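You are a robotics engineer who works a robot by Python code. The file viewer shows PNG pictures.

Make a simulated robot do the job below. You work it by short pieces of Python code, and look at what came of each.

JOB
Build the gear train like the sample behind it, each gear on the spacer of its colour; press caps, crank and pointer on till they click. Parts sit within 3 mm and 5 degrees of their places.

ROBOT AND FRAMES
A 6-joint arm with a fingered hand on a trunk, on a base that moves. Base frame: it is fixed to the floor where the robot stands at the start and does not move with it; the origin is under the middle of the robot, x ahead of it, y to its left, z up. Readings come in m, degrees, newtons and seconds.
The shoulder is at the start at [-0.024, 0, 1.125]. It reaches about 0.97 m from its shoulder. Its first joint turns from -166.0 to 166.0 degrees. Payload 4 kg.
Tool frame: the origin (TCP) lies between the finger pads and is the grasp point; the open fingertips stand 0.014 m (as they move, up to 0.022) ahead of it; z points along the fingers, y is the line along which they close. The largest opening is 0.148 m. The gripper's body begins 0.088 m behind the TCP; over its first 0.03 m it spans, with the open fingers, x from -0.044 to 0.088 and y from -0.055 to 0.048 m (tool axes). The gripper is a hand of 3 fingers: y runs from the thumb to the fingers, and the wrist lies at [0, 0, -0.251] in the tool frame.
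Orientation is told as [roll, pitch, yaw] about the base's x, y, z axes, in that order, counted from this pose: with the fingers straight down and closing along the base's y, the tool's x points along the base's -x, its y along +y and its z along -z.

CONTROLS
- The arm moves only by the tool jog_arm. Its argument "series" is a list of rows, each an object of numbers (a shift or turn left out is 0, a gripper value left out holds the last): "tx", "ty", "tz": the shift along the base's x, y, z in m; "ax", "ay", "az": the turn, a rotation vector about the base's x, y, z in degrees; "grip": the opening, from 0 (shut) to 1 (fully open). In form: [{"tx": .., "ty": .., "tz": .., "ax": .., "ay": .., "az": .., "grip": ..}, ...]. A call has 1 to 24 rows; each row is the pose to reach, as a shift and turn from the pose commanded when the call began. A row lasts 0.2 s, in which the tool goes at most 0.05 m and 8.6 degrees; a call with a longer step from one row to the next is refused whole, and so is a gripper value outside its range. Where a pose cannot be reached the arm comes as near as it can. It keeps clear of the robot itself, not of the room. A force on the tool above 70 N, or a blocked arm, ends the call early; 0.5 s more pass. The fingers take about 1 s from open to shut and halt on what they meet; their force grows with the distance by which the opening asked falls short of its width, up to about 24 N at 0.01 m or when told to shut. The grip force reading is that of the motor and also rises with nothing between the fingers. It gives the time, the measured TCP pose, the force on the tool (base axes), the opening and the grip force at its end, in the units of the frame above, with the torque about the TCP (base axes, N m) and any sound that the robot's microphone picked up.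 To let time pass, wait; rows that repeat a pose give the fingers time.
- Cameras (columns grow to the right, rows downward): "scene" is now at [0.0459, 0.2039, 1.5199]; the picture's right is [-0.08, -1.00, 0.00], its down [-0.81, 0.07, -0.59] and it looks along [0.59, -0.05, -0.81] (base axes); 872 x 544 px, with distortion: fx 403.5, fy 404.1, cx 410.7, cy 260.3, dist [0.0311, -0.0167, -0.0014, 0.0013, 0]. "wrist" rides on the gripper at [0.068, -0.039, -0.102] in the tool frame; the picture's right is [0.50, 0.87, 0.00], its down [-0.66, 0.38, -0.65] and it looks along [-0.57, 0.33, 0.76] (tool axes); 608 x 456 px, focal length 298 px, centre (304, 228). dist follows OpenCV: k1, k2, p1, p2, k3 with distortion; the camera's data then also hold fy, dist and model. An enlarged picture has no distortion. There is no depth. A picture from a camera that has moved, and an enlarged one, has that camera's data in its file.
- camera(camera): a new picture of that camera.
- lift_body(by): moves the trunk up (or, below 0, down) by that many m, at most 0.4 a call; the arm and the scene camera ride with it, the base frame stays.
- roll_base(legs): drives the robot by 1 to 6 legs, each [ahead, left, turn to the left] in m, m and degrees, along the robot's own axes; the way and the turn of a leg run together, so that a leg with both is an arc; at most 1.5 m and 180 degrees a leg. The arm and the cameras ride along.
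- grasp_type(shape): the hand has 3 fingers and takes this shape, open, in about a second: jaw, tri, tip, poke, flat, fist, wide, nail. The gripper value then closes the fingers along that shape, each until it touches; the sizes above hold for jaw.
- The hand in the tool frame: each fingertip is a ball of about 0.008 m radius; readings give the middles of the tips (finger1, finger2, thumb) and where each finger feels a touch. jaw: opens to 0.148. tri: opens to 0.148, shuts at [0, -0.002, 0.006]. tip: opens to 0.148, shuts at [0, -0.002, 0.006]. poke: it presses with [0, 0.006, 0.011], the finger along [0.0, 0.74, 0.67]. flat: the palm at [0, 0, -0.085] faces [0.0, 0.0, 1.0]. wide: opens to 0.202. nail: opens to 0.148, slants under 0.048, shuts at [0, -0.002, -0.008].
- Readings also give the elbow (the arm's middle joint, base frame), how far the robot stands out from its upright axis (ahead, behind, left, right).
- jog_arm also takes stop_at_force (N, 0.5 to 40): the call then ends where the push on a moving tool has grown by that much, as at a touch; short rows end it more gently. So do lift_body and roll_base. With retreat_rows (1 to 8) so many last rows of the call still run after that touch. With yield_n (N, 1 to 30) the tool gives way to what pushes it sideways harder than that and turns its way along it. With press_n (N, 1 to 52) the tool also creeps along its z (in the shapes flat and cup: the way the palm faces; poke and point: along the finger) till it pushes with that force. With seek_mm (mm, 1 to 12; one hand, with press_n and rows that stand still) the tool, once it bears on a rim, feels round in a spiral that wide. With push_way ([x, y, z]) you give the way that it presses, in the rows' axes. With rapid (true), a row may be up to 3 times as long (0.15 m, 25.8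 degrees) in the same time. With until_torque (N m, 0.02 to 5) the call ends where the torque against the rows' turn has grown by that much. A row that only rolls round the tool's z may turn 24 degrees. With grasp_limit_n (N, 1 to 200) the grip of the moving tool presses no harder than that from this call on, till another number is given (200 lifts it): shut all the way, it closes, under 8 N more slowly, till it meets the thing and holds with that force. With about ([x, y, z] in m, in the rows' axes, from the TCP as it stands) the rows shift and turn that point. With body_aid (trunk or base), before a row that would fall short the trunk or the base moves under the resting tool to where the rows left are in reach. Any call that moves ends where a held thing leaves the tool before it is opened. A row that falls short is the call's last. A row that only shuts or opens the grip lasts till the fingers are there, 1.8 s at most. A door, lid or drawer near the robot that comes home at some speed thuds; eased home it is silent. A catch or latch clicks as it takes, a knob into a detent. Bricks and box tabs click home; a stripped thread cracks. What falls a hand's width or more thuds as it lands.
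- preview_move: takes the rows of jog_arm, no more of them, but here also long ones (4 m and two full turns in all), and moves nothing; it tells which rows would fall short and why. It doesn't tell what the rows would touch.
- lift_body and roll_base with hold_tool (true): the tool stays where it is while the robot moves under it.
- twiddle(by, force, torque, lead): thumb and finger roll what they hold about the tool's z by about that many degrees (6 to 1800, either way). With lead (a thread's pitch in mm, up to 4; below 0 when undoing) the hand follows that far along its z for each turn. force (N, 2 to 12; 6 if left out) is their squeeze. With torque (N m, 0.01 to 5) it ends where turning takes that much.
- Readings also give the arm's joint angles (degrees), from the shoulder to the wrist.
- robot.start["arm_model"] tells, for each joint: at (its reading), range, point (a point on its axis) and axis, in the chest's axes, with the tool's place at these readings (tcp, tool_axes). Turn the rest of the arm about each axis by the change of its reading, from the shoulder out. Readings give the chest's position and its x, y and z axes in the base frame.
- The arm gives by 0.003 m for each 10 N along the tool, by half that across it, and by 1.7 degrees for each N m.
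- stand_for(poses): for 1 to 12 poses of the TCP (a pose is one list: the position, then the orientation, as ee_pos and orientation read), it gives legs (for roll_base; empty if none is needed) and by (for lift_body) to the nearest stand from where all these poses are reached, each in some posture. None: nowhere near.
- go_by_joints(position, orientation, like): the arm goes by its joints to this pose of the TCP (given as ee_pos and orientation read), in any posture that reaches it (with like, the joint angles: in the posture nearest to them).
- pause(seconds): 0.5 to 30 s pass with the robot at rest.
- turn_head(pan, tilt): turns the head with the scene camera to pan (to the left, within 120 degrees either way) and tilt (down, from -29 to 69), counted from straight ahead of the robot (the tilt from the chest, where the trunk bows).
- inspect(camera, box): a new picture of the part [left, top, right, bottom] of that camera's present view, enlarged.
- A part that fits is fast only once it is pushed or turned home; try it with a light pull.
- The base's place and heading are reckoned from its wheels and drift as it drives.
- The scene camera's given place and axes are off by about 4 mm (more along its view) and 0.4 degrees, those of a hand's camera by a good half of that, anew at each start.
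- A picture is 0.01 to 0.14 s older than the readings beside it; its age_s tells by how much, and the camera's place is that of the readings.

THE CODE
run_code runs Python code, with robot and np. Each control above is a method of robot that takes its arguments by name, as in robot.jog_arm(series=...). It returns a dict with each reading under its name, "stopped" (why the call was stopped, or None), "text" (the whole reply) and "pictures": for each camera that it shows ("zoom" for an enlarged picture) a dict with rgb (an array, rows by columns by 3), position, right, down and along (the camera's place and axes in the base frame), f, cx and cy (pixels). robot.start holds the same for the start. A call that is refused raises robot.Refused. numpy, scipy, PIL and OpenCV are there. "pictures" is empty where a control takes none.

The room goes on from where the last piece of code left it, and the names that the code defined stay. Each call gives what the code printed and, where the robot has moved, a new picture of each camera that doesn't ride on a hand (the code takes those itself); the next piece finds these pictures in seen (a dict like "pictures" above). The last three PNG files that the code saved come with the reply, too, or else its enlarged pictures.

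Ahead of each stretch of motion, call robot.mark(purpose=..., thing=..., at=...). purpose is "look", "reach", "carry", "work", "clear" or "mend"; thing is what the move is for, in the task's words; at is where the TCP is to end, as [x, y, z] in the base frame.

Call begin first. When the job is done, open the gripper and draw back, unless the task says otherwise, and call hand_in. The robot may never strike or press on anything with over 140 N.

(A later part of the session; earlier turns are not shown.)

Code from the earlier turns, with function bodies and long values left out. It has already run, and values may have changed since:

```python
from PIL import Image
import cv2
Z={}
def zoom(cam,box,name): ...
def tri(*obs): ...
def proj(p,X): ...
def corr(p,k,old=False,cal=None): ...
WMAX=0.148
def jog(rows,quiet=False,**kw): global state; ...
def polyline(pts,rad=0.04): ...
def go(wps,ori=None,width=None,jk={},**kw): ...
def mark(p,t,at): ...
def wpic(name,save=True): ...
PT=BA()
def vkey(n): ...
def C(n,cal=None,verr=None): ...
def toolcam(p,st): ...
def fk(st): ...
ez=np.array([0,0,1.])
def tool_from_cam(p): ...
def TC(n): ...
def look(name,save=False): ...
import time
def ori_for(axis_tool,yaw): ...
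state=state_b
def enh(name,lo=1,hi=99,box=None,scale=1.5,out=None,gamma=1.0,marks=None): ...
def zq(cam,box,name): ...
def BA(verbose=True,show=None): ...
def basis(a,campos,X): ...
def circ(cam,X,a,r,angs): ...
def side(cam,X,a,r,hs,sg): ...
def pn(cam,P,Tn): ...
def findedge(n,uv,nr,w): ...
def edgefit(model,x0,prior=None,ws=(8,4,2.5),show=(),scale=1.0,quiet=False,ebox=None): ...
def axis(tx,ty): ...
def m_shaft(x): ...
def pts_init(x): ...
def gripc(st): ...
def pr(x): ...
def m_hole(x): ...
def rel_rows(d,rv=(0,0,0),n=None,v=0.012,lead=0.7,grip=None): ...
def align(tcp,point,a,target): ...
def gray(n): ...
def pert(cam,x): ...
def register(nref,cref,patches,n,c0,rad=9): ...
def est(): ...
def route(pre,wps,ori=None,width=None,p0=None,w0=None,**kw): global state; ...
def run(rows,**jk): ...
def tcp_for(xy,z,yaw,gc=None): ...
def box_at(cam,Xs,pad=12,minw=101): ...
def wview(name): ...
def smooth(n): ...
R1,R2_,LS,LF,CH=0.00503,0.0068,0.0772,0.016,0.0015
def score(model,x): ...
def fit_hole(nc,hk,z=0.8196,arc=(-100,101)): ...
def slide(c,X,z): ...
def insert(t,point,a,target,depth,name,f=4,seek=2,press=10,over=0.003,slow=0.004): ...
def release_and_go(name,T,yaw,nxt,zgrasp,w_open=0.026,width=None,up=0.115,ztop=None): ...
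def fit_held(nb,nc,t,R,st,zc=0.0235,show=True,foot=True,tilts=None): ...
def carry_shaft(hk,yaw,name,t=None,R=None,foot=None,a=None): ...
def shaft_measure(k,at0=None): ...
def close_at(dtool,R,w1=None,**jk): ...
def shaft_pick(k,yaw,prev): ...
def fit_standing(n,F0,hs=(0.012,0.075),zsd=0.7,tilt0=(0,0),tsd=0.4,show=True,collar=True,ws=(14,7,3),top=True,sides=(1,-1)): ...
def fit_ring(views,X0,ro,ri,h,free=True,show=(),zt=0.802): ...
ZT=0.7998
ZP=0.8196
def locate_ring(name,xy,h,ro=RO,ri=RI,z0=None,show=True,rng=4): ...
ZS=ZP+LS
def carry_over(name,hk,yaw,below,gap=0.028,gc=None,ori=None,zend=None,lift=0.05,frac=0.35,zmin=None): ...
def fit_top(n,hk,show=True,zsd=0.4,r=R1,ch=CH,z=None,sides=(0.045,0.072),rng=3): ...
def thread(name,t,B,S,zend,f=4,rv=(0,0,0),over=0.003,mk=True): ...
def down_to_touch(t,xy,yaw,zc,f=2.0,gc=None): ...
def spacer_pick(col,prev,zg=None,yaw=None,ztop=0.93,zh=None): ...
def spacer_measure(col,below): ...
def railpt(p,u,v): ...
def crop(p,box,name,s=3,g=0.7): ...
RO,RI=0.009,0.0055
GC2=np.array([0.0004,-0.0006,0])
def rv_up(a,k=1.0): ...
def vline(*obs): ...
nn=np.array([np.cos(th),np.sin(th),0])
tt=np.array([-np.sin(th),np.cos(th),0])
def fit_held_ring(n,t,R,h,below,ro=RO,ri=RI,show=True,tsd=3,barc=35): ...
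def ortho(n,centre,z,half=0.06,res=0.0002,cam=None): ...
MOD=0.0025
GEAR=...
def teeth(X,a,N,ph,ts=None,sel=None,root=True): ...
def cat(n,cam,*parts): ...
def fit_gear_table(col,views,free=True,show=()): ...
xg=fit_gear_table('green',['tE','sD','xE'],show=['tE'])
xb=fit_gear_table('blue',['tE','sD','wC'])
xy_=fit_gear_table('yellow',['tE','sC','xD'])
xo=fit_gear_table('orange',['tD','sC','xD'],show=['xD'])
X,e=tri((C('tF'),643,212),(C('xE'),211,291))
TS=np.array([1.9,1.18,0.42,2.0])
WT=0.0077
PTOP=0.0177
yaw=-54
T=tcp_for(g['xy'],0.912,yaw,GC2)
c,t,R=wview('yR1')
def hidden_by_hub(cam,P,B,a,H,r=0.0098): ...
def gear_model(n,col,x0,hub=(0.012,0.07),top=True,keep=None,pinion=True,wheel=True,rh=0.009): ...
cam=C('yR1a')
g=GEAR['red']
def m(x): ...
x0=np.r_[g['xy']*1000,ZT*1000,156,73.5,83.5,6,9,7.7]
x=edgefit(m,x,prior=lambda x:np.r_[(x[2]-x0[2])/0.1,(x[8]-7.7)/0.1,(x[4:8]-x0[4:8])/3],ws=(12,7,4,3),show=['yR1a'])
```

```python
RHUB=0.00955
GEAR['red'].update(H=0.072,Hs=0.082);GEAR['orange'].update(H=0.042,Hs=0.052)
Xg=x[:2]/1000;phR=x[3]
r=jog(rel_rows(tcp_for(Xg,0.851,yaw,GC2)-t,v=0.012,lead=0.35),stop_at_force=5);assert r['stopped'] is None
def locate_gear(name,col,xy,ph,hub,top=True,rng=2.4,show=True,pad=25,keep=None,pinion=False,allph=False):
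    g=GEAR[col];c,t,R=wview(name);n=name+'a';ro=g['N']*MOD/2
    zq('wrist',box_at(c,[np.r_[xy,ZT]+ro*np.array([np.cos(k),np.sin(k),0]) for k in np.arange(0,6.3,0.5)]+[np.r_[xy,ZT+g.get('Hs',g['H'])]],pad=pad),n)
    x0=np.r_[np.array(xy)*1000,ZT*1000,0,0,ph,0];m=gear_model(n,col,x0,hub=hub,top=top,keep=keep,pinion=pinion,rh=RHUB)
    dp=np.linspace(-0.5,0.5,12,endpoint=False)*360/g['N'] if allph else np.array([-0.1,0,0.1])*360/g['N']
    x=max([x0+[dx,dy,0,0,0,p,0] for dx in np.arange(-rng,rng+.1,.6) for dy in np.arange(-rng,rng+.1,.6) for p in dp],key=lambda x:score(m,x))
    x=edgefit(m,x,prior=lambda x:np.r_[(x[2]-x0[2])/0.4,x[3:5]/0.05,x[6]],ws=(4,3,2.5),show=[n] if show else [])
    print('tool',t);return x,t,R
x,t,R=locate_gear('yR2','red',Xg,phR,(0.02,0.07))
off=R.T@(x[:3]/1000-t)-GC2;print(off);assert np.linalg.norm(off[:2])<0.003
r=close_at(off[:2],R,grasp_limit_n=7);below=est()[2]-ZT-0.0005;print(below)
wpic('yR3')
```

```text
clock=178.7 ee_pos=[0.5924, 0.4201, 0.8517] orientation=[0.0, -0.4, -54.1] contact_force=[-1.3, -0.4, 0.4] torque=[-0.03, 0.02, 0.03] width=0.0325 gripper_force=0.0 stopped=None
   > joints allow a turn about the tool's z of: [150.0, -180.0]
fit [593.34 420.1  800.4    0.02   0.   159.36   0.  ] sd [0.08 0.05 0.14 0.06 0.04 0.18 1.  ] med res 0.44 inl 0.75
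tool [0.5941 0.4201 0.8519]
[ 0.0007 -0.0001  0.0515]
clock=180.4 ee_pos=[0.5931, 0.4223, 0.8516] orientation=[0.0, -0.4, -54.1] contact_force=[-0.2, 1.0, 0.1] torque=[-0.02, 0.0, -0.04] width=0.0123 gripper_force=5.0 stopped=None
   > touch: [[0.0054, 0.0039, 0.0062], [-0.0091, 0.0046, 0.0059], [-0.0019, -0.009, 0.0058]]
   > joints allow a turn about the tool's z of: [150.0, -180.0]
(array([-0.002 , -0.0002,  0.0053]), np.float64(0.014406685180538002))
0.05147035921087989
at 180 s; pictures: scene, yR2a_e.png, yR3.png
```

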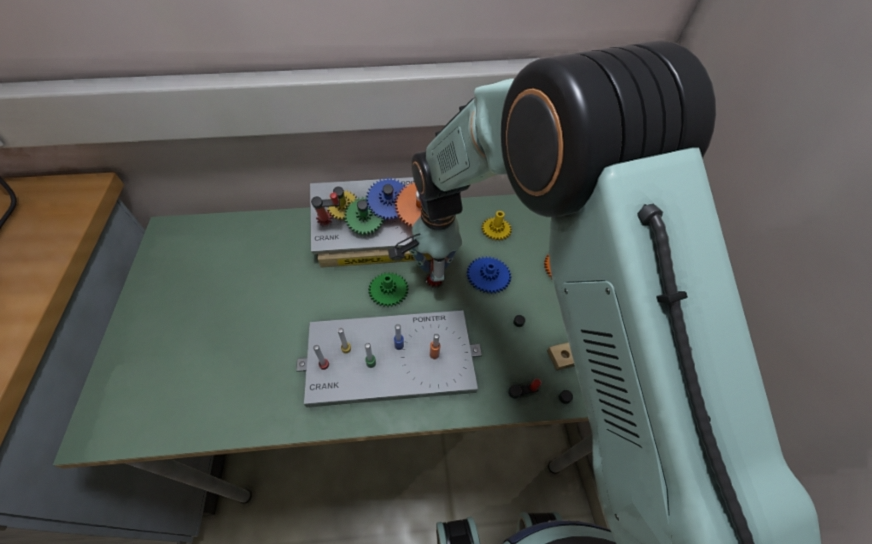

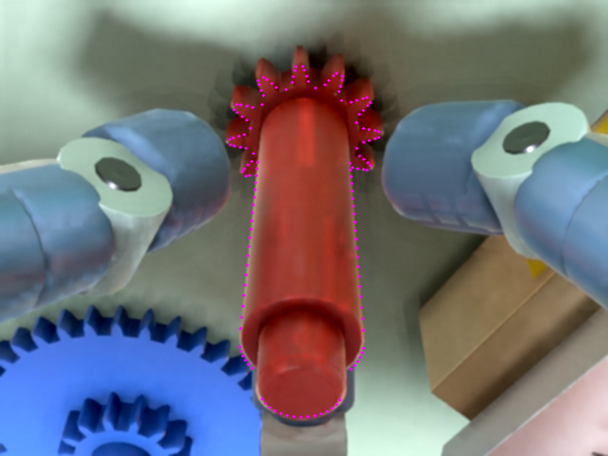

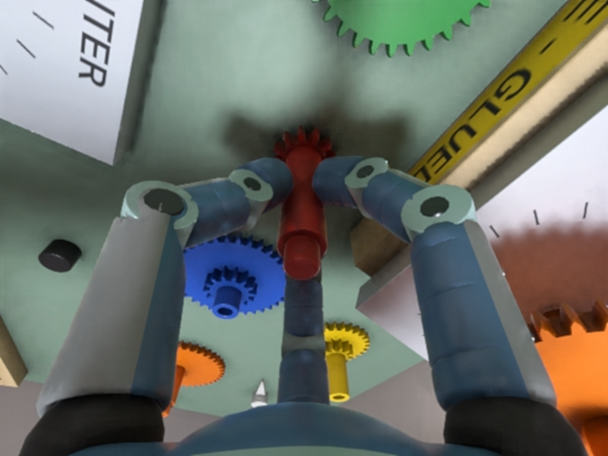

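```python
carry_over('red gear to the crank shaft','h1',5,below,gap=0.022,lift=0.11,frac=0.25)
c,t,R=wview('yR4');Image.fromarray(Z['yR4']['rgb']).save('yR4.png')
zq('wrist',[184,85,424,290],'yR4a')
def fit_held_gear(n,col,t,R,below,ph,hub,keep=None,show=True,tsd=3,pinion=False,top=True,allph=False,php=0):
    g=GEAR[col];gc,_=gripc(state);G=t+R@np.r_[(gc[:2]+GC2[:2])/2,0.0055];best=None;L=below-0.0055
    x00=np.r_[(G-ez*L)*1000,0,0,ph,php];m=gear_model(n,col,x00,hub=hub,keep=keep,pinion=pinion,top=top,rh=RHUB)
    dp=np.linspace(-0.5,0.5,8,endpoint=False)*360/g['N'] if allph else np.array([-0.12,0,0.12])*360/g['N']
    cand=[np.r_[(G-axis(tx,ty)*L)*1000+[dx,dy,0],tx,ty,ph+p,php+p] for tx in(-3,-1.5,0,1.5,3) for ty in(-3,-1.5,0,1.5,3) for dx in(-1,0,1) for dy in(-1,0,1) for p in dp]
    cand.sort(key=lambda x:-score(m,x))
    def pr(x):
        a=axis(x[3],x[4]);return np.r_[(x[:3]+(a*L-G)*1000)/[1,1,0.7],x[3:5]/tsd,(x[6]-php-(x[5]-ph))/5]
    x=max([edgefit(m,x,prior=pr,ws=(5,3),quiet=True) for x in cand[:4]],key=lambda x:score(m,x))
    m=gear_model(n,col,x,hub=hub,keep=keep,pinion=pinion,top=top,rh=RHUB)
    x=edgefit(m,x,prior=pr,ws=(3,2.5),show=[n] if show else []);print('prior',pr(x))
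    return x[:3]/1000,axis(x[3],x[4]),x[5],x[6]
def not_finger(n):
    """true for picture points that the near fingertips do not cover"""
    hsv=cv2.cvtColor(cv2.GaussianBlur(Z[n]['rgb'],(0,0),1.2),cv2.COLOR_RGB2HSV).astype(int)
    m=((hsv[...,0]>95)&(hsv[...,0]<118)&(hsv[...,1]>45)&(hsv[...,1]<150)).astype(np.uint8)
    m=cv2.morphologyEx(m,cv2.MORPH_OPEN,np.ones((5,5),np.uint8));m=cv2.dilate(m,np.ones((9,9),np.uint8))
    return m
def keep_mask(m):
    H,W=m.shape
    return lambda uv,P:m[np.clip(uv[:,1].astype(int),0,H-1),np.clip(uv[:,0].astype(int),0,W-1)]==0
cam=C('yR4a')
B,a,ph,_=fit_held_gear('yR4a','red',t,R,below,phR+59,(0.055,0.07),keep=lambda uv,P:(uv[:,1]<proj(cam,t+R@np.array([0,0,0.0]))[1]-75)|(P[:,2]>t[2]-0.002))
print(B,t[2]-B[2])
```

```text
clock=183.6 ee_pos=[0.3244, 0.4976, 0.9709] orientation=[-0.2, -0.2, 5.1] contact_force=[-0.1, 0.4, 0.2] torque=[-0.01, 0.0, -0.01] width=0.0131 gripper_force=6.8 stopped=None
   > touch: [[0.0061, 0.005, 0.0067], [-0.01, 0.0051, 0.0063], [-0.0018, -0.0081, 0.0062]]
   > joints allow a turn about the tool's z of: [180.0, -160.0]
fit [321.67 496.31 920.37   4.13   2.81 215.55  -3.13] sd [0.11 0.1  0.19 0.14 0.11 0.23 5.01] med res 0.74 inl 0.68
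prior [-0.6799  0.0944  1.2694  1.3776  0.9355  0.    ]
[0.3217 0.4963 0.9204] 0.050396303622733396
at 184 s; pictures: scene, yR4.png, yR4a_e.png
```

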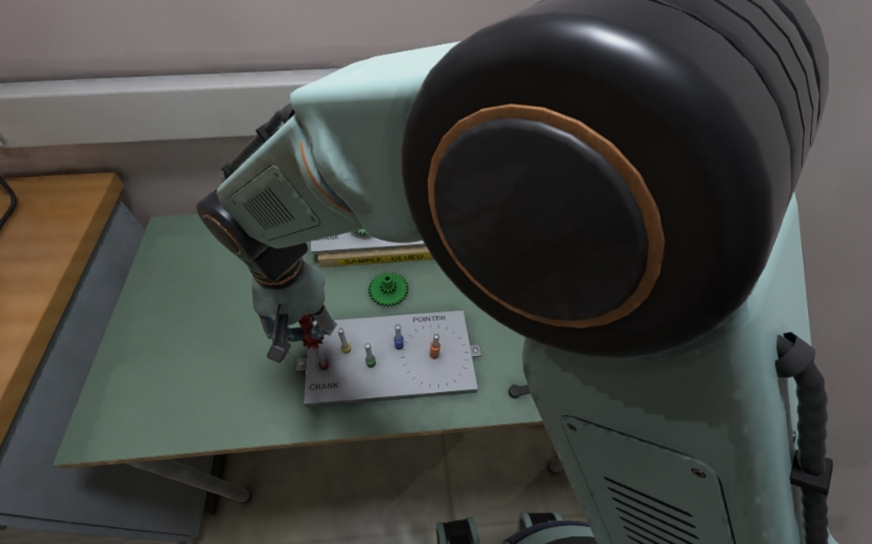

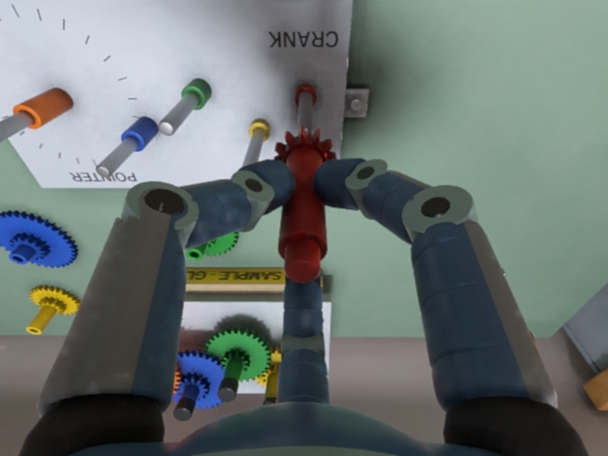

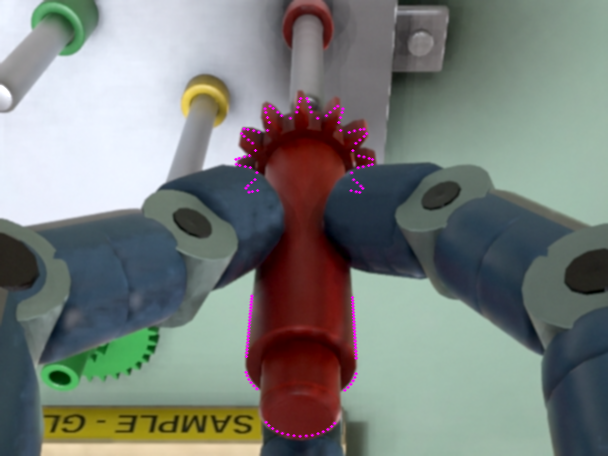

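```python
def inside_gear(Q,X,a,N,ph):
    e1=np.array([1.,0,0]);e1=e1-a*(e1@a);e1/=np.linalg.norm(e1);e2=np.cross(a,e1);D=Q-X;x,y=D@e1,D@e2
    r=np.hypot(x,y);p=360/N;dl=np.radians((np.degrees(np.arctan2(y,x))-ph+p/2)%p-p/2);dr=(r*np.cos(dl)-N*MOD/2)*1000;w=np.abs(r*np.sin(dl))*1000
    return (r<N*MOD/2-0.0031)|((dr<TS[3])&(w<np.interp(dr,[-3.1,0,TS[3]],TS[:3])))
def bottom_visible(cam,P,B,a,N,ph,th):
    d=cam['position']-P;d=d/(d@a)[:,None];hid=np.zeros(len(P),bool)
    for s in np.linspace(0.0006,th,14): hid|=inside_gear(P+d*s,B,a,N,ph)
    return ~hid
def gear_model(names,col,x0,hub=(0.012,0.07),top=True,keep=None,pinion=True,wheel=True,rh=None):
    g=GEAR[col];H=g['H'];Hs=g.get('Hs',H);rh=rh or RHUB;names=[names] if isinstance(names,str) else names;cams={n:C(n) for n in names}
    def raw(x,cam):
        B=x[:3]/1000;a=axis(x[3],x[4]);out=[]
        if wheel: out+=[('t',teeth(B+a*WT,a,g['N'],x[5])),('b',teeth(B,a,g['N'],x[5]))]
        if g['n'] and pinion: out.append(('t',teeth(B+a*PTOP,a,g['n'],x[6])))
        if hub: out+=[('h',side(cam,B,a,rh,np.linspace(*hub,20),s)) for s in(1,-1)]
        if top and 'Hs' in g: out+=[('h',circ(cam,B+a*H,a,rh,np.r_[95:126:6,235:266:6])),('h',circ(cam,B+a*(Hs-0.0005),a,g['rs'],np.r_[110:251:10]))]
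        elif top: out+=[('h',circ(cam,B+a*H,a,rh,np.r_[100:261:8])),('h',circ(cam,B+a*H,a,RI,np.r_[0:360:15]))]
        return out
    B=x0[:3]/1000;a=axis(x0[3],x0[4]);masks={}
    for n,cam in cams.items():
        masks[n]=[];Hh,Ww=Z[n]['rgb'].shape[:2]
        for k,(P,T) in raw(x0,cam):
            uv=np.atleast_2d(proj(cam,P));mk=(uv[:,0]>4)&(uv[:,0]<Ww-5)&(uv[:,1]>4)&(uv[:,1]<Hh-5)
            if k in'tb': mk&=~hidden_by_hub(cam,P,B,a,Hs,rh+0.0006)
            if k=='b': mk&=bottom_visible(cam,P,B,a,g['N'],x0[5],WT)
            if keep is not None: mk&=keep(n,P)
            masks[n].append(mk)
    return lambda x:[(n,cam,P[mk],T[mk]) for n,cam in cams.items() for (k,(P,T)),mk in zip(raw(x,cam),masks[n]) if mk.sum()>1]
def finger_keep(t,R,st):
    """geometric test: is the line of sight clear of the three fingers?"""
    segs=[]
    for tip in st['fingertips']:
        tip=np.array(tip);u=np.r_[tip[:2]/np.linalg.norm(tip[:2]),0];r0=np.linalg.norm(tip[:2])
        pts=[tip,tip+u*0.013+[0,0,-0.011],u*(0.030+r0*0.8)+[0,0,-0.040],u*0.036+[0,0,-0.088]]
        for p,q in zip(pts,pts[1:]): segs+=[t+R@(p+(q-p)*s) for s in np.linspace(0,1,12)]
    S=np.array(segs)
    def keep(n,P):
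        o=C(n)['position'];d=P-o;L=np.linalg.norm(d,axis=1);d=d/L[:,None];V=S-o;al=d@V.T;dist=np.sqrt(np.maximum((V*V).sum(1)[None]-al**2,0))
        return ~((dist<0.0115)&(al<L[:,None]+0.002)).any(1)
    return keep
def fit_held_gear(names,col,t,R,below,ph,hub,show=True,tsd=3,pinion=False,top=True,allph=False,php=0):
    g=GEAR[col];gc,_=gripc(state);G=t+R@np.r_[(gc[:2]+GC2[:2])/2,0.0055];L=below-0.0055;keep=finger_keep(t,R,state)
    mk=lambda x:gear_model(names,col,x,hub=hub,keep=keep,pinion=pinion,top=top)
    dp=np.linspace(-0.5,0.5,8,endpoint=False)*360/g['N'] if allph else np.array([-0.12,0,0.12])*360/g['N'];cand=[]
    for p in dp:
        m=mk(np.r_[(G-ez*L)*1000,0,0,ph+p,php+p]);npt=sum(len(q[2]) for q in m(np.r_[(G-ez*L)*1000,0,0,ph+p,php+p]))
        cs=[np.r_[(G-axis(tx,ty)*L)*1000+[dx,dy,0],tx,ty,ph+p,php+p] for tx in(-3,-1.5,0,1.5,3) for ty in(-3,-1.5,0,1.5,3) for dx in(-1,0,1) for dy in(-1,0,1)]
        cand+=[(score(m,x)/npt,x) for x in cs]
    cand.sort(key=lambda q:-q[0])
    def pr(x):
        a=axis(x[3],x[4]);return np.r_[(x[:3]+(a*L-G)*1000)/[1,1,0.7],x[3:5]/tsd,(x[6]-php-(x[5]-ph))/5]
    res=[]
    for _,x in cand[:4]:
        m=mk(x);x=edgefit(m,x,prior=pr,ws=(5,3),quiet=True);m=mk(x);res.append((score(m,x)/sum(len(q[2]) for q in m(x)),x))
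    x=max(res,key=lambda q:q[0])[1]
    x=edgefit(mk(x),x,prior=pr,ws=(3,2.5),show=names if show else []);print('prior',pr(x))
    return x[:3]/1000,axis(x[3],x[4]),x[5],x[6]
zq('wrist',[254,95,355,171],'yR4b');zq('wrist',[254,208,355,284],'yR4c')
t0=time.time();B,a,ph,_=fit_held_gear(['yR4b','yR4c'],'red',t,R,below,phR+57,(0.05,0.07));print(B,t[2]-B[2],time.time()-t0)
```

```text
fit [323.99 498.41 920.38   1.54   0.64 219.73   3.04] sd [0.04 0.05 0.07 0.05 0.05 0.13 5.  ] med res 0.6 inl 0.76
prior [-0.4287  0.4561  1.4976  0.5134  0.2136  0.    ]
[0.324  0.4984 0.9204] 0.05039135119017857 3.972520589828491
at 184 s; pictures: yR4b_e.png, yR4c_e.png
```

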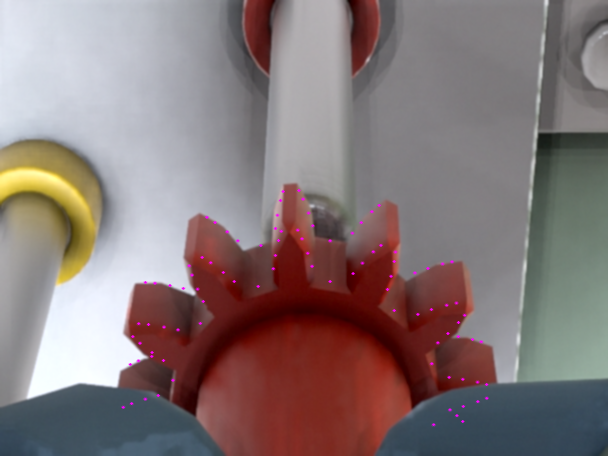

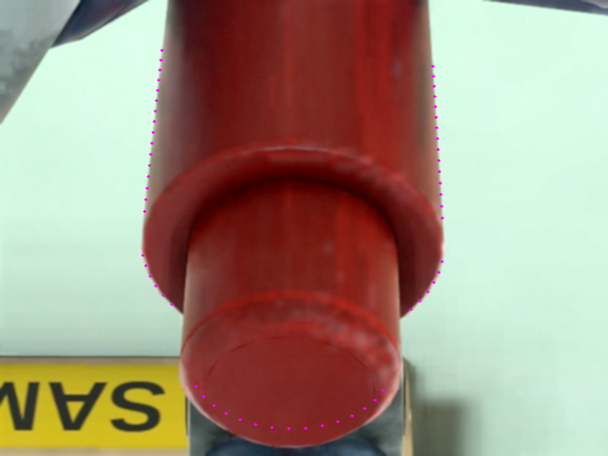

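```python
GEAR['red']['rs']=GEAR['orange']['rs']=0.0065
B,a,ph,_=fit_held_gear(['yR4b','yR4c'],'red',t,R,below-0.0005,phR+60,(0.05,0.07),show=False);print(B,t[2]-B[2])
HK=dict(red='h1',yellow='h2',green='h3',blue='h4',orange='h5');PLACED={}
for k,v in dict(h2=(369.1,482.3),h3=(369.5,426.95)).items(): PT[k][:2]=np.array(v)/1000
def hidden_by_disc(cam,P,B,a,r,h0,h1):
    d=cam['position']-P;d=d/(d@a)[:,None];hid=np.zeros(len(P),bool)
    for h in np.linspace(h0,h1,6):
        s=h-(P-B)@a;Q=P+d*s[:,None]-B;hid|=(s>0.0003)&(np.linalg.norm(Q-(Q@a)[:,None]*a,axis=1)<r)
    return hid
def locate_plate(names,t,R,held=None,show=True,use=None,zsd=0.5):
    keepf=finger_keep(t,R,state);cams={n:C(n) for n in names}
    def raw(x,cam):
        out=[]
        for col,hk in HK.items():
            if use and hk not in use: continue
            F=PT[hk]+x/1000;g=GEAR[col]
            if col not in PLACED:
                out+=[side(cam,F,ez,R1,np.linspace(g['sp']+0.012,0.072,14),s) for s in(1,-1)]+[circ(cam,F+ez*(LS-CH),ez,R1,np.r_[100:261:12])]
                out+=[circ(cam,F,ez,RO,np.r_[-70:71:12])]+[side(cam,F,ez,RO,np.linspace(0.002,g['sp']-0.001,5),s) for s in(1,-1)]
            else:
                Bg=F+ez*g['sp'];out+=[side(cam,Bg,ez,RHUB,np.linspace(0.022 if g['n'] else 0.014,g['H']-0.002,12),s) for s in(1,-1)]
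                if PLACED[col].get('cap'): pass
                elif 'Hs' in g: out+=[circ(cam,Bg+ez*(g['Hs']-0.001),ez,g['rs'],np.r_[110:251:12])]
                else: out+=[circ(cam,F+ez*(LS-CH),ez,R1,np.r_[120:241:12])]
        return out
    masks={}
    for n,cam in cams.items():
        masks[n]=[];Hh,Ww=Z[n]['rgb'].shape[:2]
        for P,T in raw(np.zeros(3),cam):
            uv=np.atleast_2d(proj(cam,P));mk=(uv[:,0]>8)&(uv[:,0]<Ww-9)&(uv[:,1]>8)&(uv[:,1]<Hh-9)&keepf(n,P)&((P-cam['position'])@cam['along']>0.02)
            for hd in held or []: mk&=~hidden_by_disc(cam,P,*hd)
            for col in PLACED:
                g=GEAR[col];mk&=~hidden_by_disc(cam,P,PT[g['hk']]+ez*g['sp'],ez,g['N']*MOD/2+0.003,0,WT)
            masks[n].append(mk)
    m=lambda x:[(n,cam,P[mk],T[mk]) for n,cam in cams.items() for (P,T),mk in zip(raw(x,cam),masks[n]) if mk.sum()>1]
    print('points',sum(len(q[2]) for q in m(np.zeros(3))))
    x=max([np.array([dx,dy,0]) for dx in np.arange(-3,3.1,.4) for dy in np.arange(-3,3.1,.4)],key=lambda x:score(m,x))
    x=edgefit(m,x,prior=lambda x:[x[2]/zsd],ws=(4,2.5),show=names if show else []);return x/1000
zq('wrist',[254,70,355,146],'yR4d');zq('wrist',[140,65,290,177],'yR4e')
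dP=locate_plate(['yR4d','yR4e'],t,R,held=[(B,a,0.018,0,0.01)]);print(dP)
```

```text
fit [324.   498.47 920.41   1.54   0.58 219.64  -0.04] sd [0.04 0.04 0.07 0.05 0.04 0.09 5.  ] med res 0.5 inl 0.75
prior [-0.4392  0.4725  0.834   0.5136  0.1947  0.    ]
[0.324  0.4985 0.9204] 0.050356513572375694
points 183
fit [-0.73 -0.11  0.38] sd [0.04 0.02 0.11] med res 0.56 inl 0.84
[-0.0007 -0.0001  0.0004]
at 184 s; pictures: yR4d_e.png, yR4e_e.png
```

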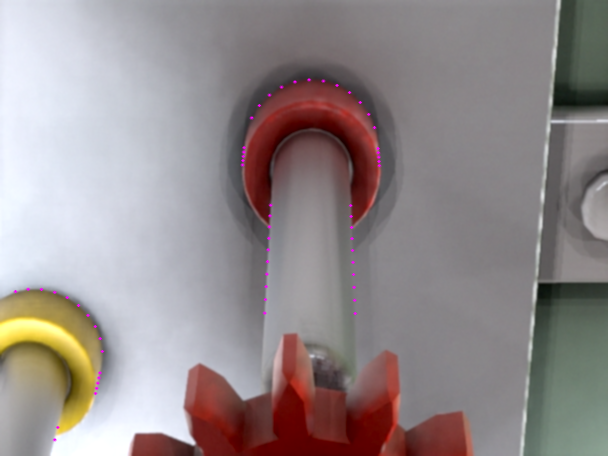

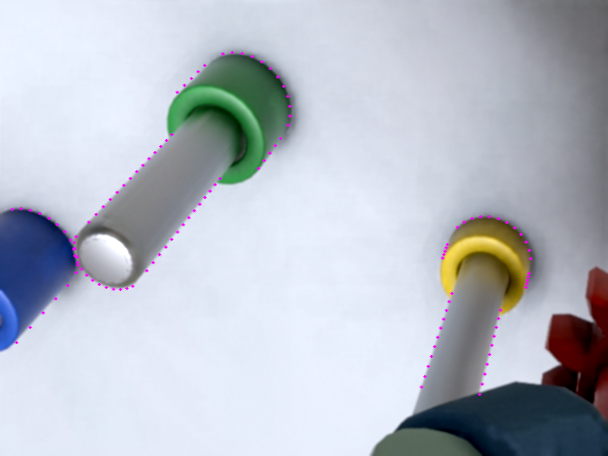

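```python
S=PT['h1']+dP+[0,0,LS]
left=thread('red gear down the crank shaft',t,B,S,ZP+0.010+dP[2],rv=rv_up(a,0.9))
wpic('yR5');zoom('wrist',[234,100,375,206],'yR5a');
```

```text
clock=188.5 ee_pos=[0.3215, 0.4973, 0.8799] orientation=[0.3, -1.2, 5.1] contact_force=[-0.2, -0.1, 2.5] torque=[-0.01, -0.01, 0.04] width=0.013 gripper_force=7.3 stopped=stopped in row 13: the force on the tool changed by as much as was asked; the commanded pose now lies on the row's line, as far along as the tool got
   > touch: [[0.0057, 0.0051, 0.0064], [-0.0087, 0.0058, 0.0054], [-0.0019, -0.0073, 0.0056]]
   > joints allow a turn about the tool's z of: [180.0, -160.0]
   > stopped in row 13: the force on the tool changed by as much as was asked; the commanded pose now lies on the row's line, as far along as the tool got
left to go -0.0004
at 188 s; pictures: scene, yR5.png, yR5a.png
```

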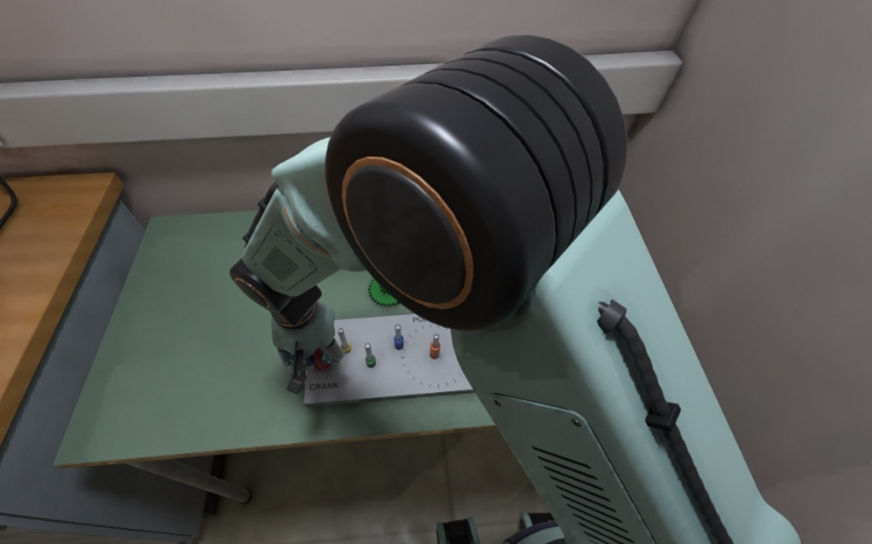

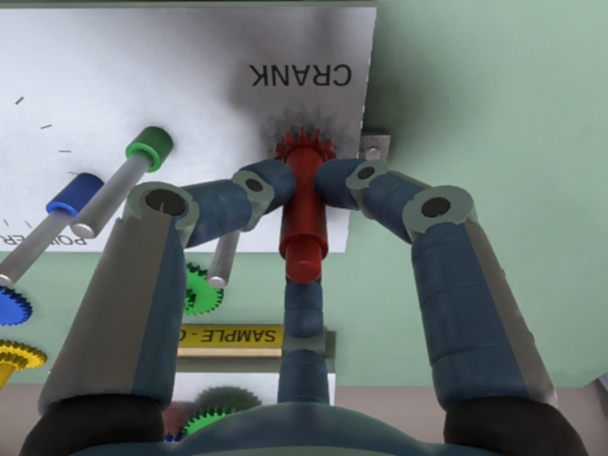

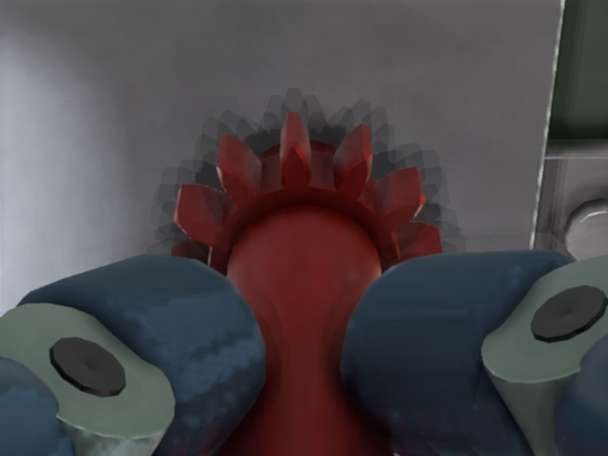

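```python
PLACED['red']=dict(ph=ph)
def release_and_go(name,T,yaw,nxt,zgrasp,w_open=0.026,width=None,up=0.115,ztop=None,via=()):
    p=est();mark('clear',name,p+[0,0,0.08]);g=w_open/WMAX
    run([dict(grip=g)])
    mark('reach',nxt,[T[0],T[1],zgrasp])
    p=est();pre=[dict(tz=z) for z in(0.01,0.03,0.055,0.08) if z<up-0.03]
    rows=route(pre,[p+[0,0,up],*via,[T[0],T[1],ztop or T[2]+0.03],T],yaw,width,rad=0.035,v=0.045,turn=(0.08,0.9),p0=p,gr=(0.2,0.8))
    return run(rows)
def gear_pick(col,prev,yaw,tipz,up=0.10,via=(),ztop=0.96,hub=None,guard=False):
    g=GEAR[col];zg=ZT+tipz+0.006;T=tcp_for(g['xy'],ZT+g.get('Hs',g['H'])+0.032,yaw,GC2)
    release_and_go(prev,T,yaw,col+' gear',zg,w_open=0.032,up=up,ztop=ztop,via=via)
    nm='yG'+col;c,t,R=wview(nm+'0');hub=hub or (0.021 if g['n'] else 0.012,g['H']-0.002)
    x,t,R=locate_gear(nm+'1',col,g['xy'],g['ph'],hub,keep=finger_keep(t,R,state),rng=3,show=False,pad=8)
    assert np.linalg.norm(x[:2]/1000-g['xy'])<0.004
    rows=rel_rows(tcp_for(x[:2]/1000,zg,yaw,GC2)-t,v=0.012,lead=0.4)
    r=jog(rows,stop_at_force=5) if guard else jog(rows);assert r['stopped'] is None
    c,t,R=wview(nm+'0');x,t,R=locate_gear(nm+'2',col,x[:2]/1000,x[5],hub,keep=finger_keep(t,R,state),pad=8)
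    off=R.T@(x[:3]/1000-t)-GC2;print('offset',off);assert np.linalg.norm(off[:2])<0.003
    r=close_at(off[:2],R,grasp_limit_n=7);assert 0.012<gripc(r)[1]<0.018 and r['gripper_force']>3
    return t[2]-x[2]/1000-0.0005,x[5]
def placed_phase(names,col,which,show=True,ph0=None):
    """phase of a placed gear's wheel ('N') or pinion ('n')"""
    g=GEAR[col];N=g[which];B=PT[g['hk']]+ez*g['sp'];z=WT if which=='N' else PTOP;cams={n:C(n) for n in names};best=None
    def mk(ph):
        masks={}
        for n,cam in cams.items():
            P,T=teeth(B+ez*z,ez,N,ph);Pb,Tb=teeth(B+ez*(0 if which=='N' else WT),ez,N,ph)
            masks[n]=(~hidden_by_hub(cam,P,B,ez,g.get('Hs',g['H']),0.0102),~hidden_by_hub(cam,Pb,B,ez,g.get('Hs',g['H']),0.0102)&bottom_visible(cam,Pb,B+ez*(0 if which=='N' else WT),ez,N,ph,WT if which=='N' else PTOP-WT))
        def m(x):
            Bx=B+np.r_[x[:2]/1000,0];P,T=teeth(Bx+ez*z,ez,N,x[2]);Pb,Tb=teeth(Bx+ez*(0 if which=='N' else WT),ez,N,x[2])
            return [q for n,cam in cams.items() for q in((n,cam,P[masks[n][0]],T[masks[n][0]]),(n,cam,Pb[masks[n][1]],Tb[masks[n][1]])) if len(q[2])>1]
        return m
    for ph in np.linspace(0,360/N,16,endpoint=False):
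        m=mk(ph);npt=sum(len(q[2]) for q in m(np.r_[0,0,ph]))
        for dx in(-1,-.5,0,.5,1):
            for dy in(-1,-.5,0,.5,1):
                s=score(m,np.r_[dx,dy,ph])/npt
                if best is None or s>best[0]: best=(s,np.r_[dx,dy,ph])
    x=edgefit(mk(best[1][2]),best[1],prior=lambda x:x[:2]/1.0,ws=(3,2),show=names if show else []);return x[2]
below,phY=gear_pick('yellow','red gear',-45,0.040,via=[[0.60,0.36,0.975]])
def scene_zoom(name,X,w=140):
    c=corr(robot.camera(camera='scene')['pictures']['scene'],'scene');u,v=proj(c,X);return zq('scene',[u-w/2,v-w*0.312,u+w/2,v+w*0.312],name)
scene_zoom('tR',PT['h1']+[0,0,0.03]);print(placed_phase(['tR'],'red','N'),ph%30)
```

```text
clock=189.5 ee_pos=[0.3219, 0.4972, 0.8807] orientation=[0.3, -1.2, 5.1] contact_force=[0.0, -0.5, -0.2] torque=[0.02, 0.0, -0.03] width=0.0317 gripper_force=0.1 stopped=None
   > mean force: [0.1, -0.19, 0.75]
   > joints allow a turn about the tool's z of: [180.0, -160.0]
clock=193.7 ee_pos=[0.7955, 0.3645, 0.8859] orientation=[0.1, -0.3, -44.9] contact_force=[0.3, 0.0, -0.9] torque=[0.01, 0.03, 0.02] width=0.0318 gripper_force=0.1 stopped=None
   > joints allow a turn about the tool's z of: [180.0, -160.0]
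fit [793.96 365.3  799.25  -0.18   0.02   7.3    0.  ] sd [0.06 0.03 0.16 0.07 0.04 0.04 1.  ] med res 0.49 inl 0.91
tool [0.796  0.364  0.8868]
clock=195.0 ee_pos=[0.7928, 0.3648, 0.8458] orientation=[0.1, -0.3, -44.9] contact_force=[-0.3, 0.8, 0.5] torque=[0.0, 0.02, 0.01] width=0.0318 gripper_force=0.0 stopped=None
   > joints allow a turn about the tool's z of: [180.0, -160.0]
fit [793.81 364.98 799.15  -0.34   0.08   7.05   0.  ] sd [0.08 0.04 0.16 0.1  0.06 0.06 1.  ] med res 0.49 inl 0.9
tool [0.7933 0.3651 0.8466]
offset [-0.0002  0.0008  0.0474]
clock=196.5 ee_pos=[0.7938, 0.3662, 0.8466] orientation=[0.1, -0.3, -44.9] contact_force=[0.0, 0.1, 0.2] torque=[-0.01, 0.03, -0.01] width=0.0145 gripper_force=5.5 stopped=None
   > touch: [[0.0087, 0.0033, 0.0061], [-0.0096, 0.004, 0.0055], [-0.0005, -0.0105, 0.0056]]
   > joints allow a turn about the tool's z of: [180.0, -160.0]
(array([-0.0011,  0.0001,  0.006 ]), np.float64(0.01469165430027723))
fit [ 0.25  1.2  10.64] sd [0.07 0.06 0.19] med res 1.0 inl 0.71
10.640980526224796 9.640800341934607
at 197 s; pictures: scene, yGyellow2a_e.png, tR_e.png
```

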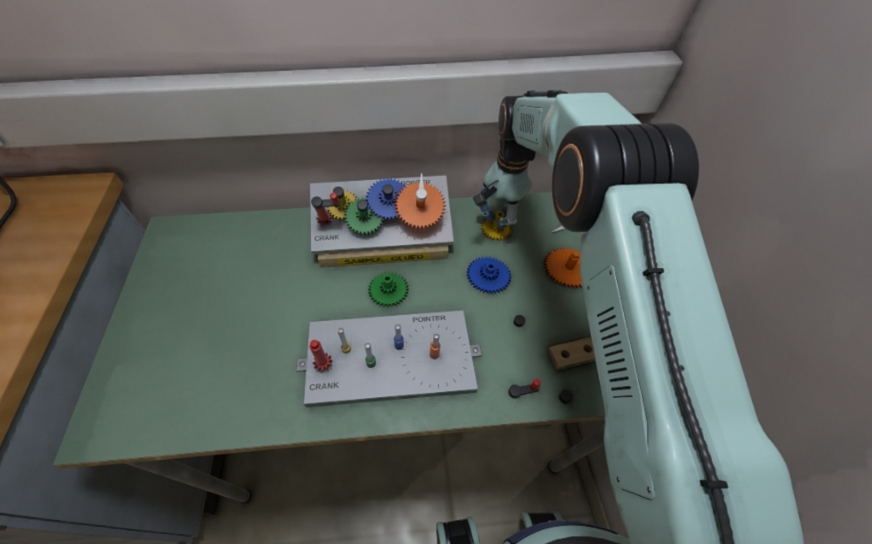

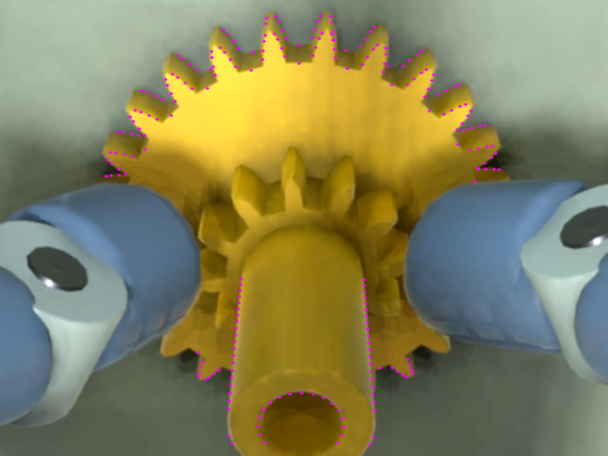

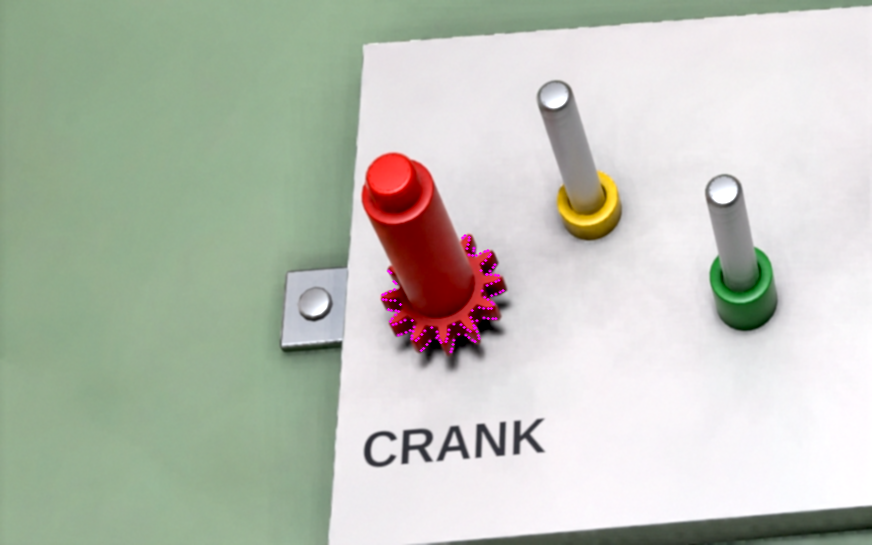

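```python
def mesh_turn(hA,NA,phA,hB,NB,phB):
    d=PT[hB]-PT[hA];al=np.degrees(np.arctan2(d[1],d[0]));uA=(phA-al)*NA/360;uB=(phB-al-180)*NB/360
    return ((0.5-uA-uB+0.5)%1-0.5)*360/NB
def carry_gear(col,yaw,below,via=(),lift=0.12,gap=0.022):
    g=GEAR[col];p=est();T=tcp_for(PT[g['hk']][:2],ZS+gap+below,yaw,GC2)
    mark('carry',col+' gear to its shaft',[T[0],T[1],ZP+g['sp']+below])
    rows=route([dict(tz=0.003),dict(tz=0.009),dict(tz=0.02)],[p+[0,0,lift],*[[v[0],v[1],T[2]+0.008] for v in via],T],yaw,rad=0.05,v=0.04,p0=p,turn=(0.15,0.9))
    return run(rows)
def gear_measure(col,below,ph,boxes,pboxes):
    g=GEAR[col];nm='yH'+col;c,t,R=wview(nm);Image.fromarray(Z[nm]['rgb']).save(nm+'.png');names=[]
    for i,b in enumerate(boxes): zq('wrist',b,nm+'g%d'%i);names.append(nm+'g%d'%i)
    B,a,ph,_=fit_held_gear(names,col,t,R,below,ph,(0.021 if g['n'] else 0.012,g['H']-0.002),show=False)
    m=gear_model(names[0],col,np.r_[B*1000,np.degrees(np.arctan(a[:2]/a[2])),ph,0],hub=(0.02,g['H']-0.002),keep=finger_keep(t,R,state),pinion=False)
    enh(names[0],scale=1,gamma=0.8,marks=[(proj(q[1],q[2]),(255,0,255)) for q in m(np.r_[B*1000,np.degrees(np.arctan(a[:2]/a[2])),ph,0])])
    print('B',B,'below',t[2]-B[2],below);return t,R,B,a,ph
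phR=10.0
dyaw=mesh_turn('h1',12,phR,'h2',26,phY);print(dyaw);yaw=-45+dyaw
carry_gear('yellow',yaw,below,via=[[0.62,0.335]])
t,R,B,a,ph=gear_measure('yellow',below,phY+dyaw,[[204,90,404,240]],None)
```

```text
-5.468782435623576
clock=200.8 ee_pos=[0.3694, 0.4823, 0.9663] orientation=[-0.1, 0.3, -50.4] contact_force=[-0.4, -0.1, -0.2] torque=[-0.01, 0.01, 0.0] width=0.015 gripper_force=7.2 stopped=None
   > touch: [[0.0076, 0.003, 0.0055], [-0.0093, 0.0031, 0.0059], [0.0002, -0.0102, 0.0046]]
   > joints allow a turn about the tool's z of: [130.0, -210.0]
fit [367.67 482.25 919.19   0.9   -2.03   0.96  -0.61] sd [0.07 0.06 0.15 0.1  0.09 0.08 5.  ] med res 0.61 inl 0.78
prior [-1.1    -0.2492 -0.0316  0.2984 -0.6751  0.    ]
B [0.3677 0.4823 0.9192] below 0.04691903905274841 0.04692981725831685
at 201 s; pictures: scene, yHyellow.png, yHyellowg0_e.png
```

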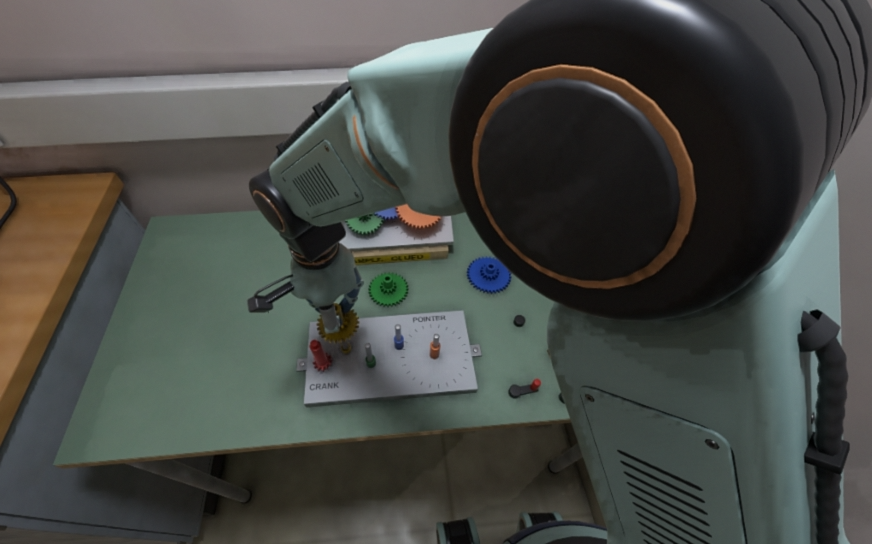

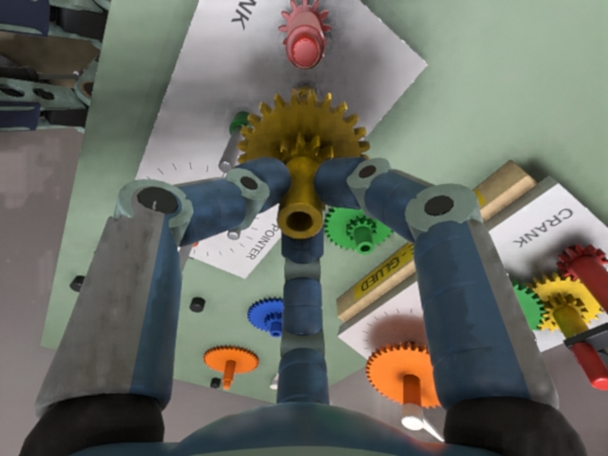

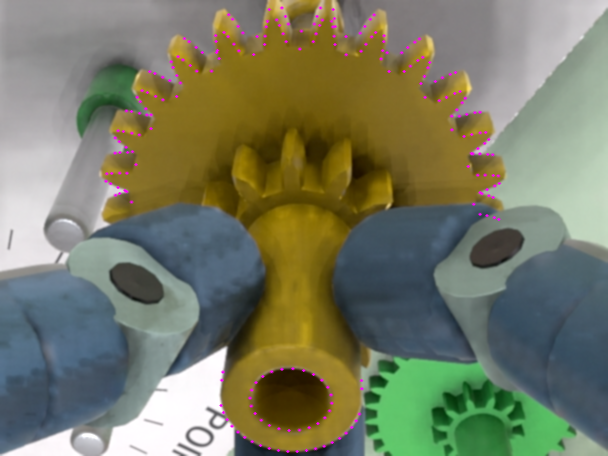

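```python
zq('wrist',[244,0,365,91],'yHp1');zq('wrist',[180,95,290,178],'yHp2')
dP=locate_plate(['yHp1','yHp2'],t,R,held=[(B,a,0.036,0,0.008)]);print(dP)
print(placed_phase(['yHp1'],'red','N',show=False))
print('turn',mesh_turn('h1',12,phR,'h2',26,ph))
```

```text
points 61
fit [-0.9   1.35 -0.45] sd [0.04 0.03 0.23] med res 0.52 inl 0.68
[-0.0009  0.0013 -0.0005]
fit [-0.97  1.04 10.13] sd [0.03 0.03 0.09] med res 0.72 inl 0.75
10.126274916292992
turn 0.6135353789076566
at 201 s; pictures: yHp1_e.png, yHp2_e.png
```

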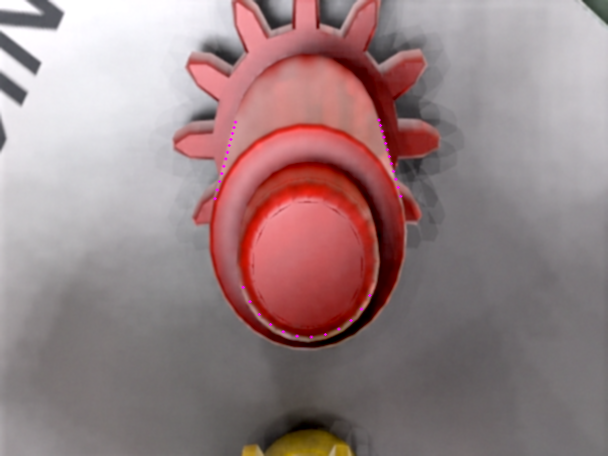

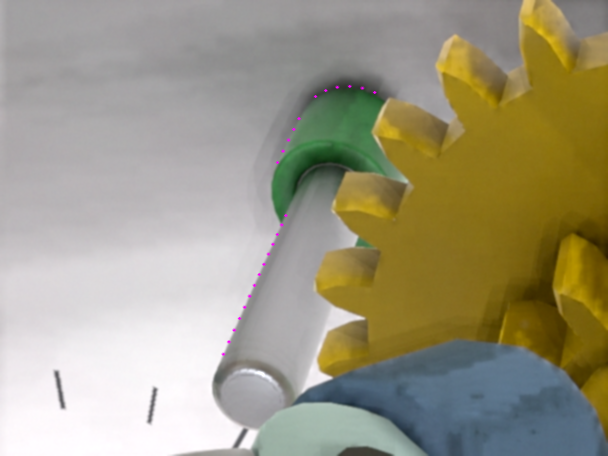

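```python
dP=np.array([-0.00093,0.0012,-0.0003]);S=PT['h2']+dP+[0,0,LS]
left=thread('yellow gear down the second shaft',t,B,S,ZP+0.010+dP[2],rv=rv_up(a,0.9)+[0,0,0.6])
wpic('yY5');scene_zoom('tY5',PT['h2']+[0,0,0.03]);enh('tY5',scale=1,gamma=0.8)
```

```text
clock=205.6 ee_pos=[0.3696, 0.4844, 0.8774] orientation=[-0.5, -1.7, -50.0] contact_force=[0.3, -0.3, 1.6] torque=[0.05, 0.01, -0.03] width=0.0144 gripper_force=7.0 stopped=stopped in row 13: the force on the tool changed by as much as was asked; the commanded pose now lies on the row's line, as far along as the tool got
   > touch: [[0.0069, 0.0035, 0.0059], [-0.0092, 0.0032, 0.0063], [0.0, -0.0099, 0.0063]]
   > joints allow a turn about the tool's z of: [130.0, -210.0]
   > stopped in row 13: the force on the tool changed by as much as was asked; the commanded pose now lies on the row's line, as far along as the tool got
left to go 0.0002
at 206 s; pictures: scene, yY5.png, tY5_e.png
```

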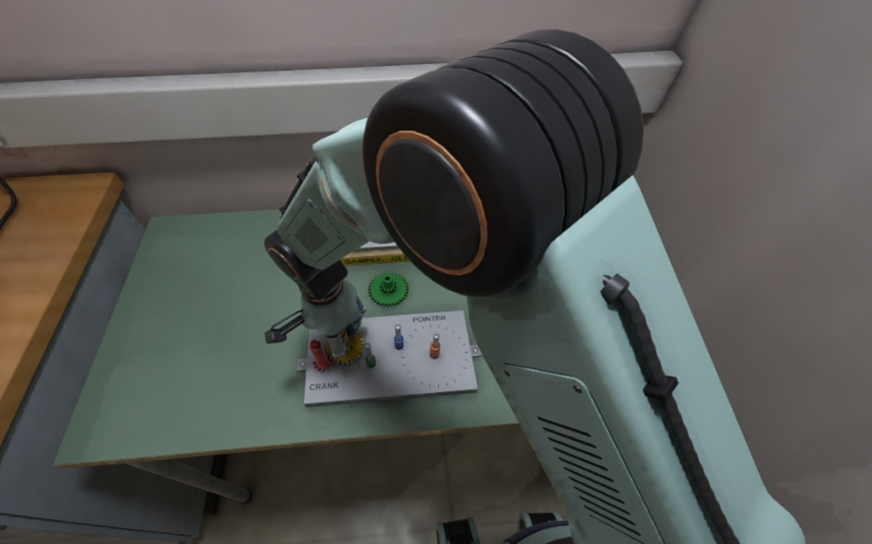

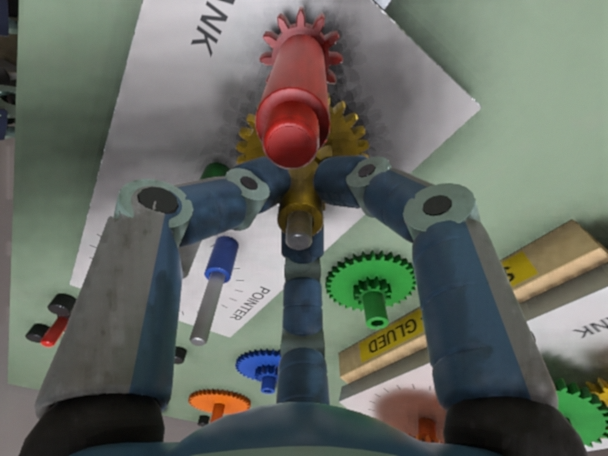

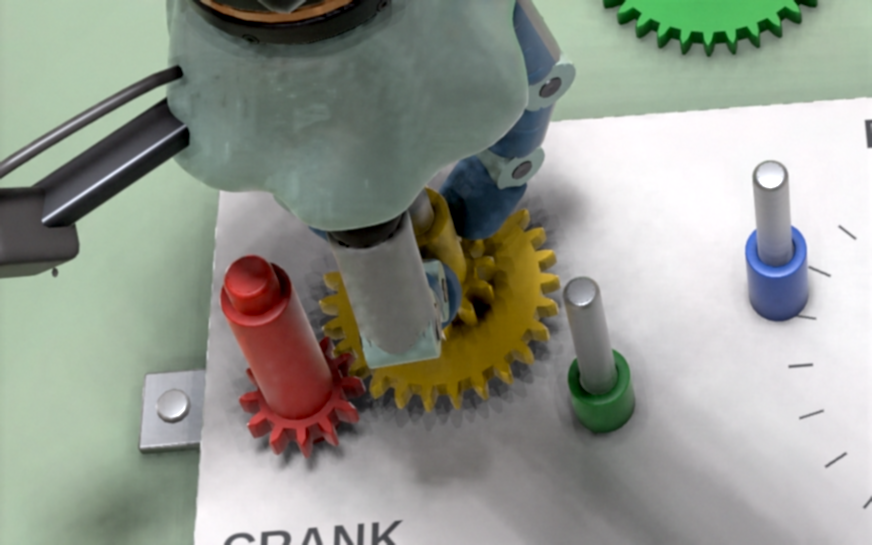

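```python
PLACED['yellow']=dict(ph=ph+0.6)
below,phG=gear_pick('green','yellow gear',-45,0.034,up=0.085,ztop=0.945,guard=True)
scene_zoom('tYp',PT['h2']+[0,0,0.03]);phYp=placed_phase(['tYp'],'yellow','n');print(phYp)
```

```text
clock=206.6 ee_pos=[0.3698, 0.485, 0.8756] orientation=[-0.4, -1.8, -49.8] contact_force=[0.1, 0.5, -1.0] torque=[0.03, 0.01, 0.0] width=0.0318 gripper_force=0.1 stopped=None
   > mean force: [0.14, -0.12, 1.09]
   > joints allow a turn about the tool's z of: [130.0, -210.0]
clock=209.2 ee_pos=[0.528, 0.4918, 0.8789] orientation=[-0.4, 0.0, -45.2] contact_force=[-0.8, -0.8, 0.2] torque=[0.01, 0.0, 0.01] width=0.0318 gripper_force=0.0 stopped=None
   > joints allow a turn about the tool's z of: [150.0, -180.0]
fit [527.1  492.26 799.8   -0.22  -0.05   8.4    0.  ] sd [0.05 0.04 0.11 0.08 0.07 0.04 1.  ] med res 0.56 inl 0.86
tool [0.5293 0.4909 0.8782]
clock=211.2 ee_pos=[0.5265, 0.4935, 0.8377] orientation=[-0.4, 0.0, -45.2] contact_force=[-0.4, -0.4, 0.3] torque=[0.03, 0.0, 0.02] width=0.0318 gripper_force=0.1 stopped=None
   > joints allow a turn about the tool's z of: [150.0, -190.0]
fit [526.89 492.8  799.2   -0.02   0.04   8.26   0.  ] sd [0.06 0.03 0.11 0.05 0.06 0.04 1.  ] med res 0.58 inl 0.84
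tool [0.527  0.4929 0.8382]
offset [-0.0003  0.0007  0.039 ]
clock=212.5 ee_pos=[0.5258, 0.4928, 0.8401] orientation=[-0.4, 0.0, -45.2] contact_force=[-0.1, -0.8, 0.2] torque=[0.01, -0.02, -0.01] width=0.0142 gripper_force=4.8 stopped=None
   > touch: [[0.008, 0.0037, 0.0064], [-0.0071, 0.0045, 0.0057], [0.0012, -0.0099, 0.0058]]
   > joints allow a turn about the tool's z of: [150.0, -190.0]
(array([-0.001 , -0.0013,  0.006 ]), np.float64(0.01497263149226091))
fit [ 0.61  1.11 15.61] sd [0.07 0.06 0.23] med res 0.73 inl 0.91
15.607639550056405
at 212 s; pictures: scene, yGgreen2a_e.png, tYp_e.png
```

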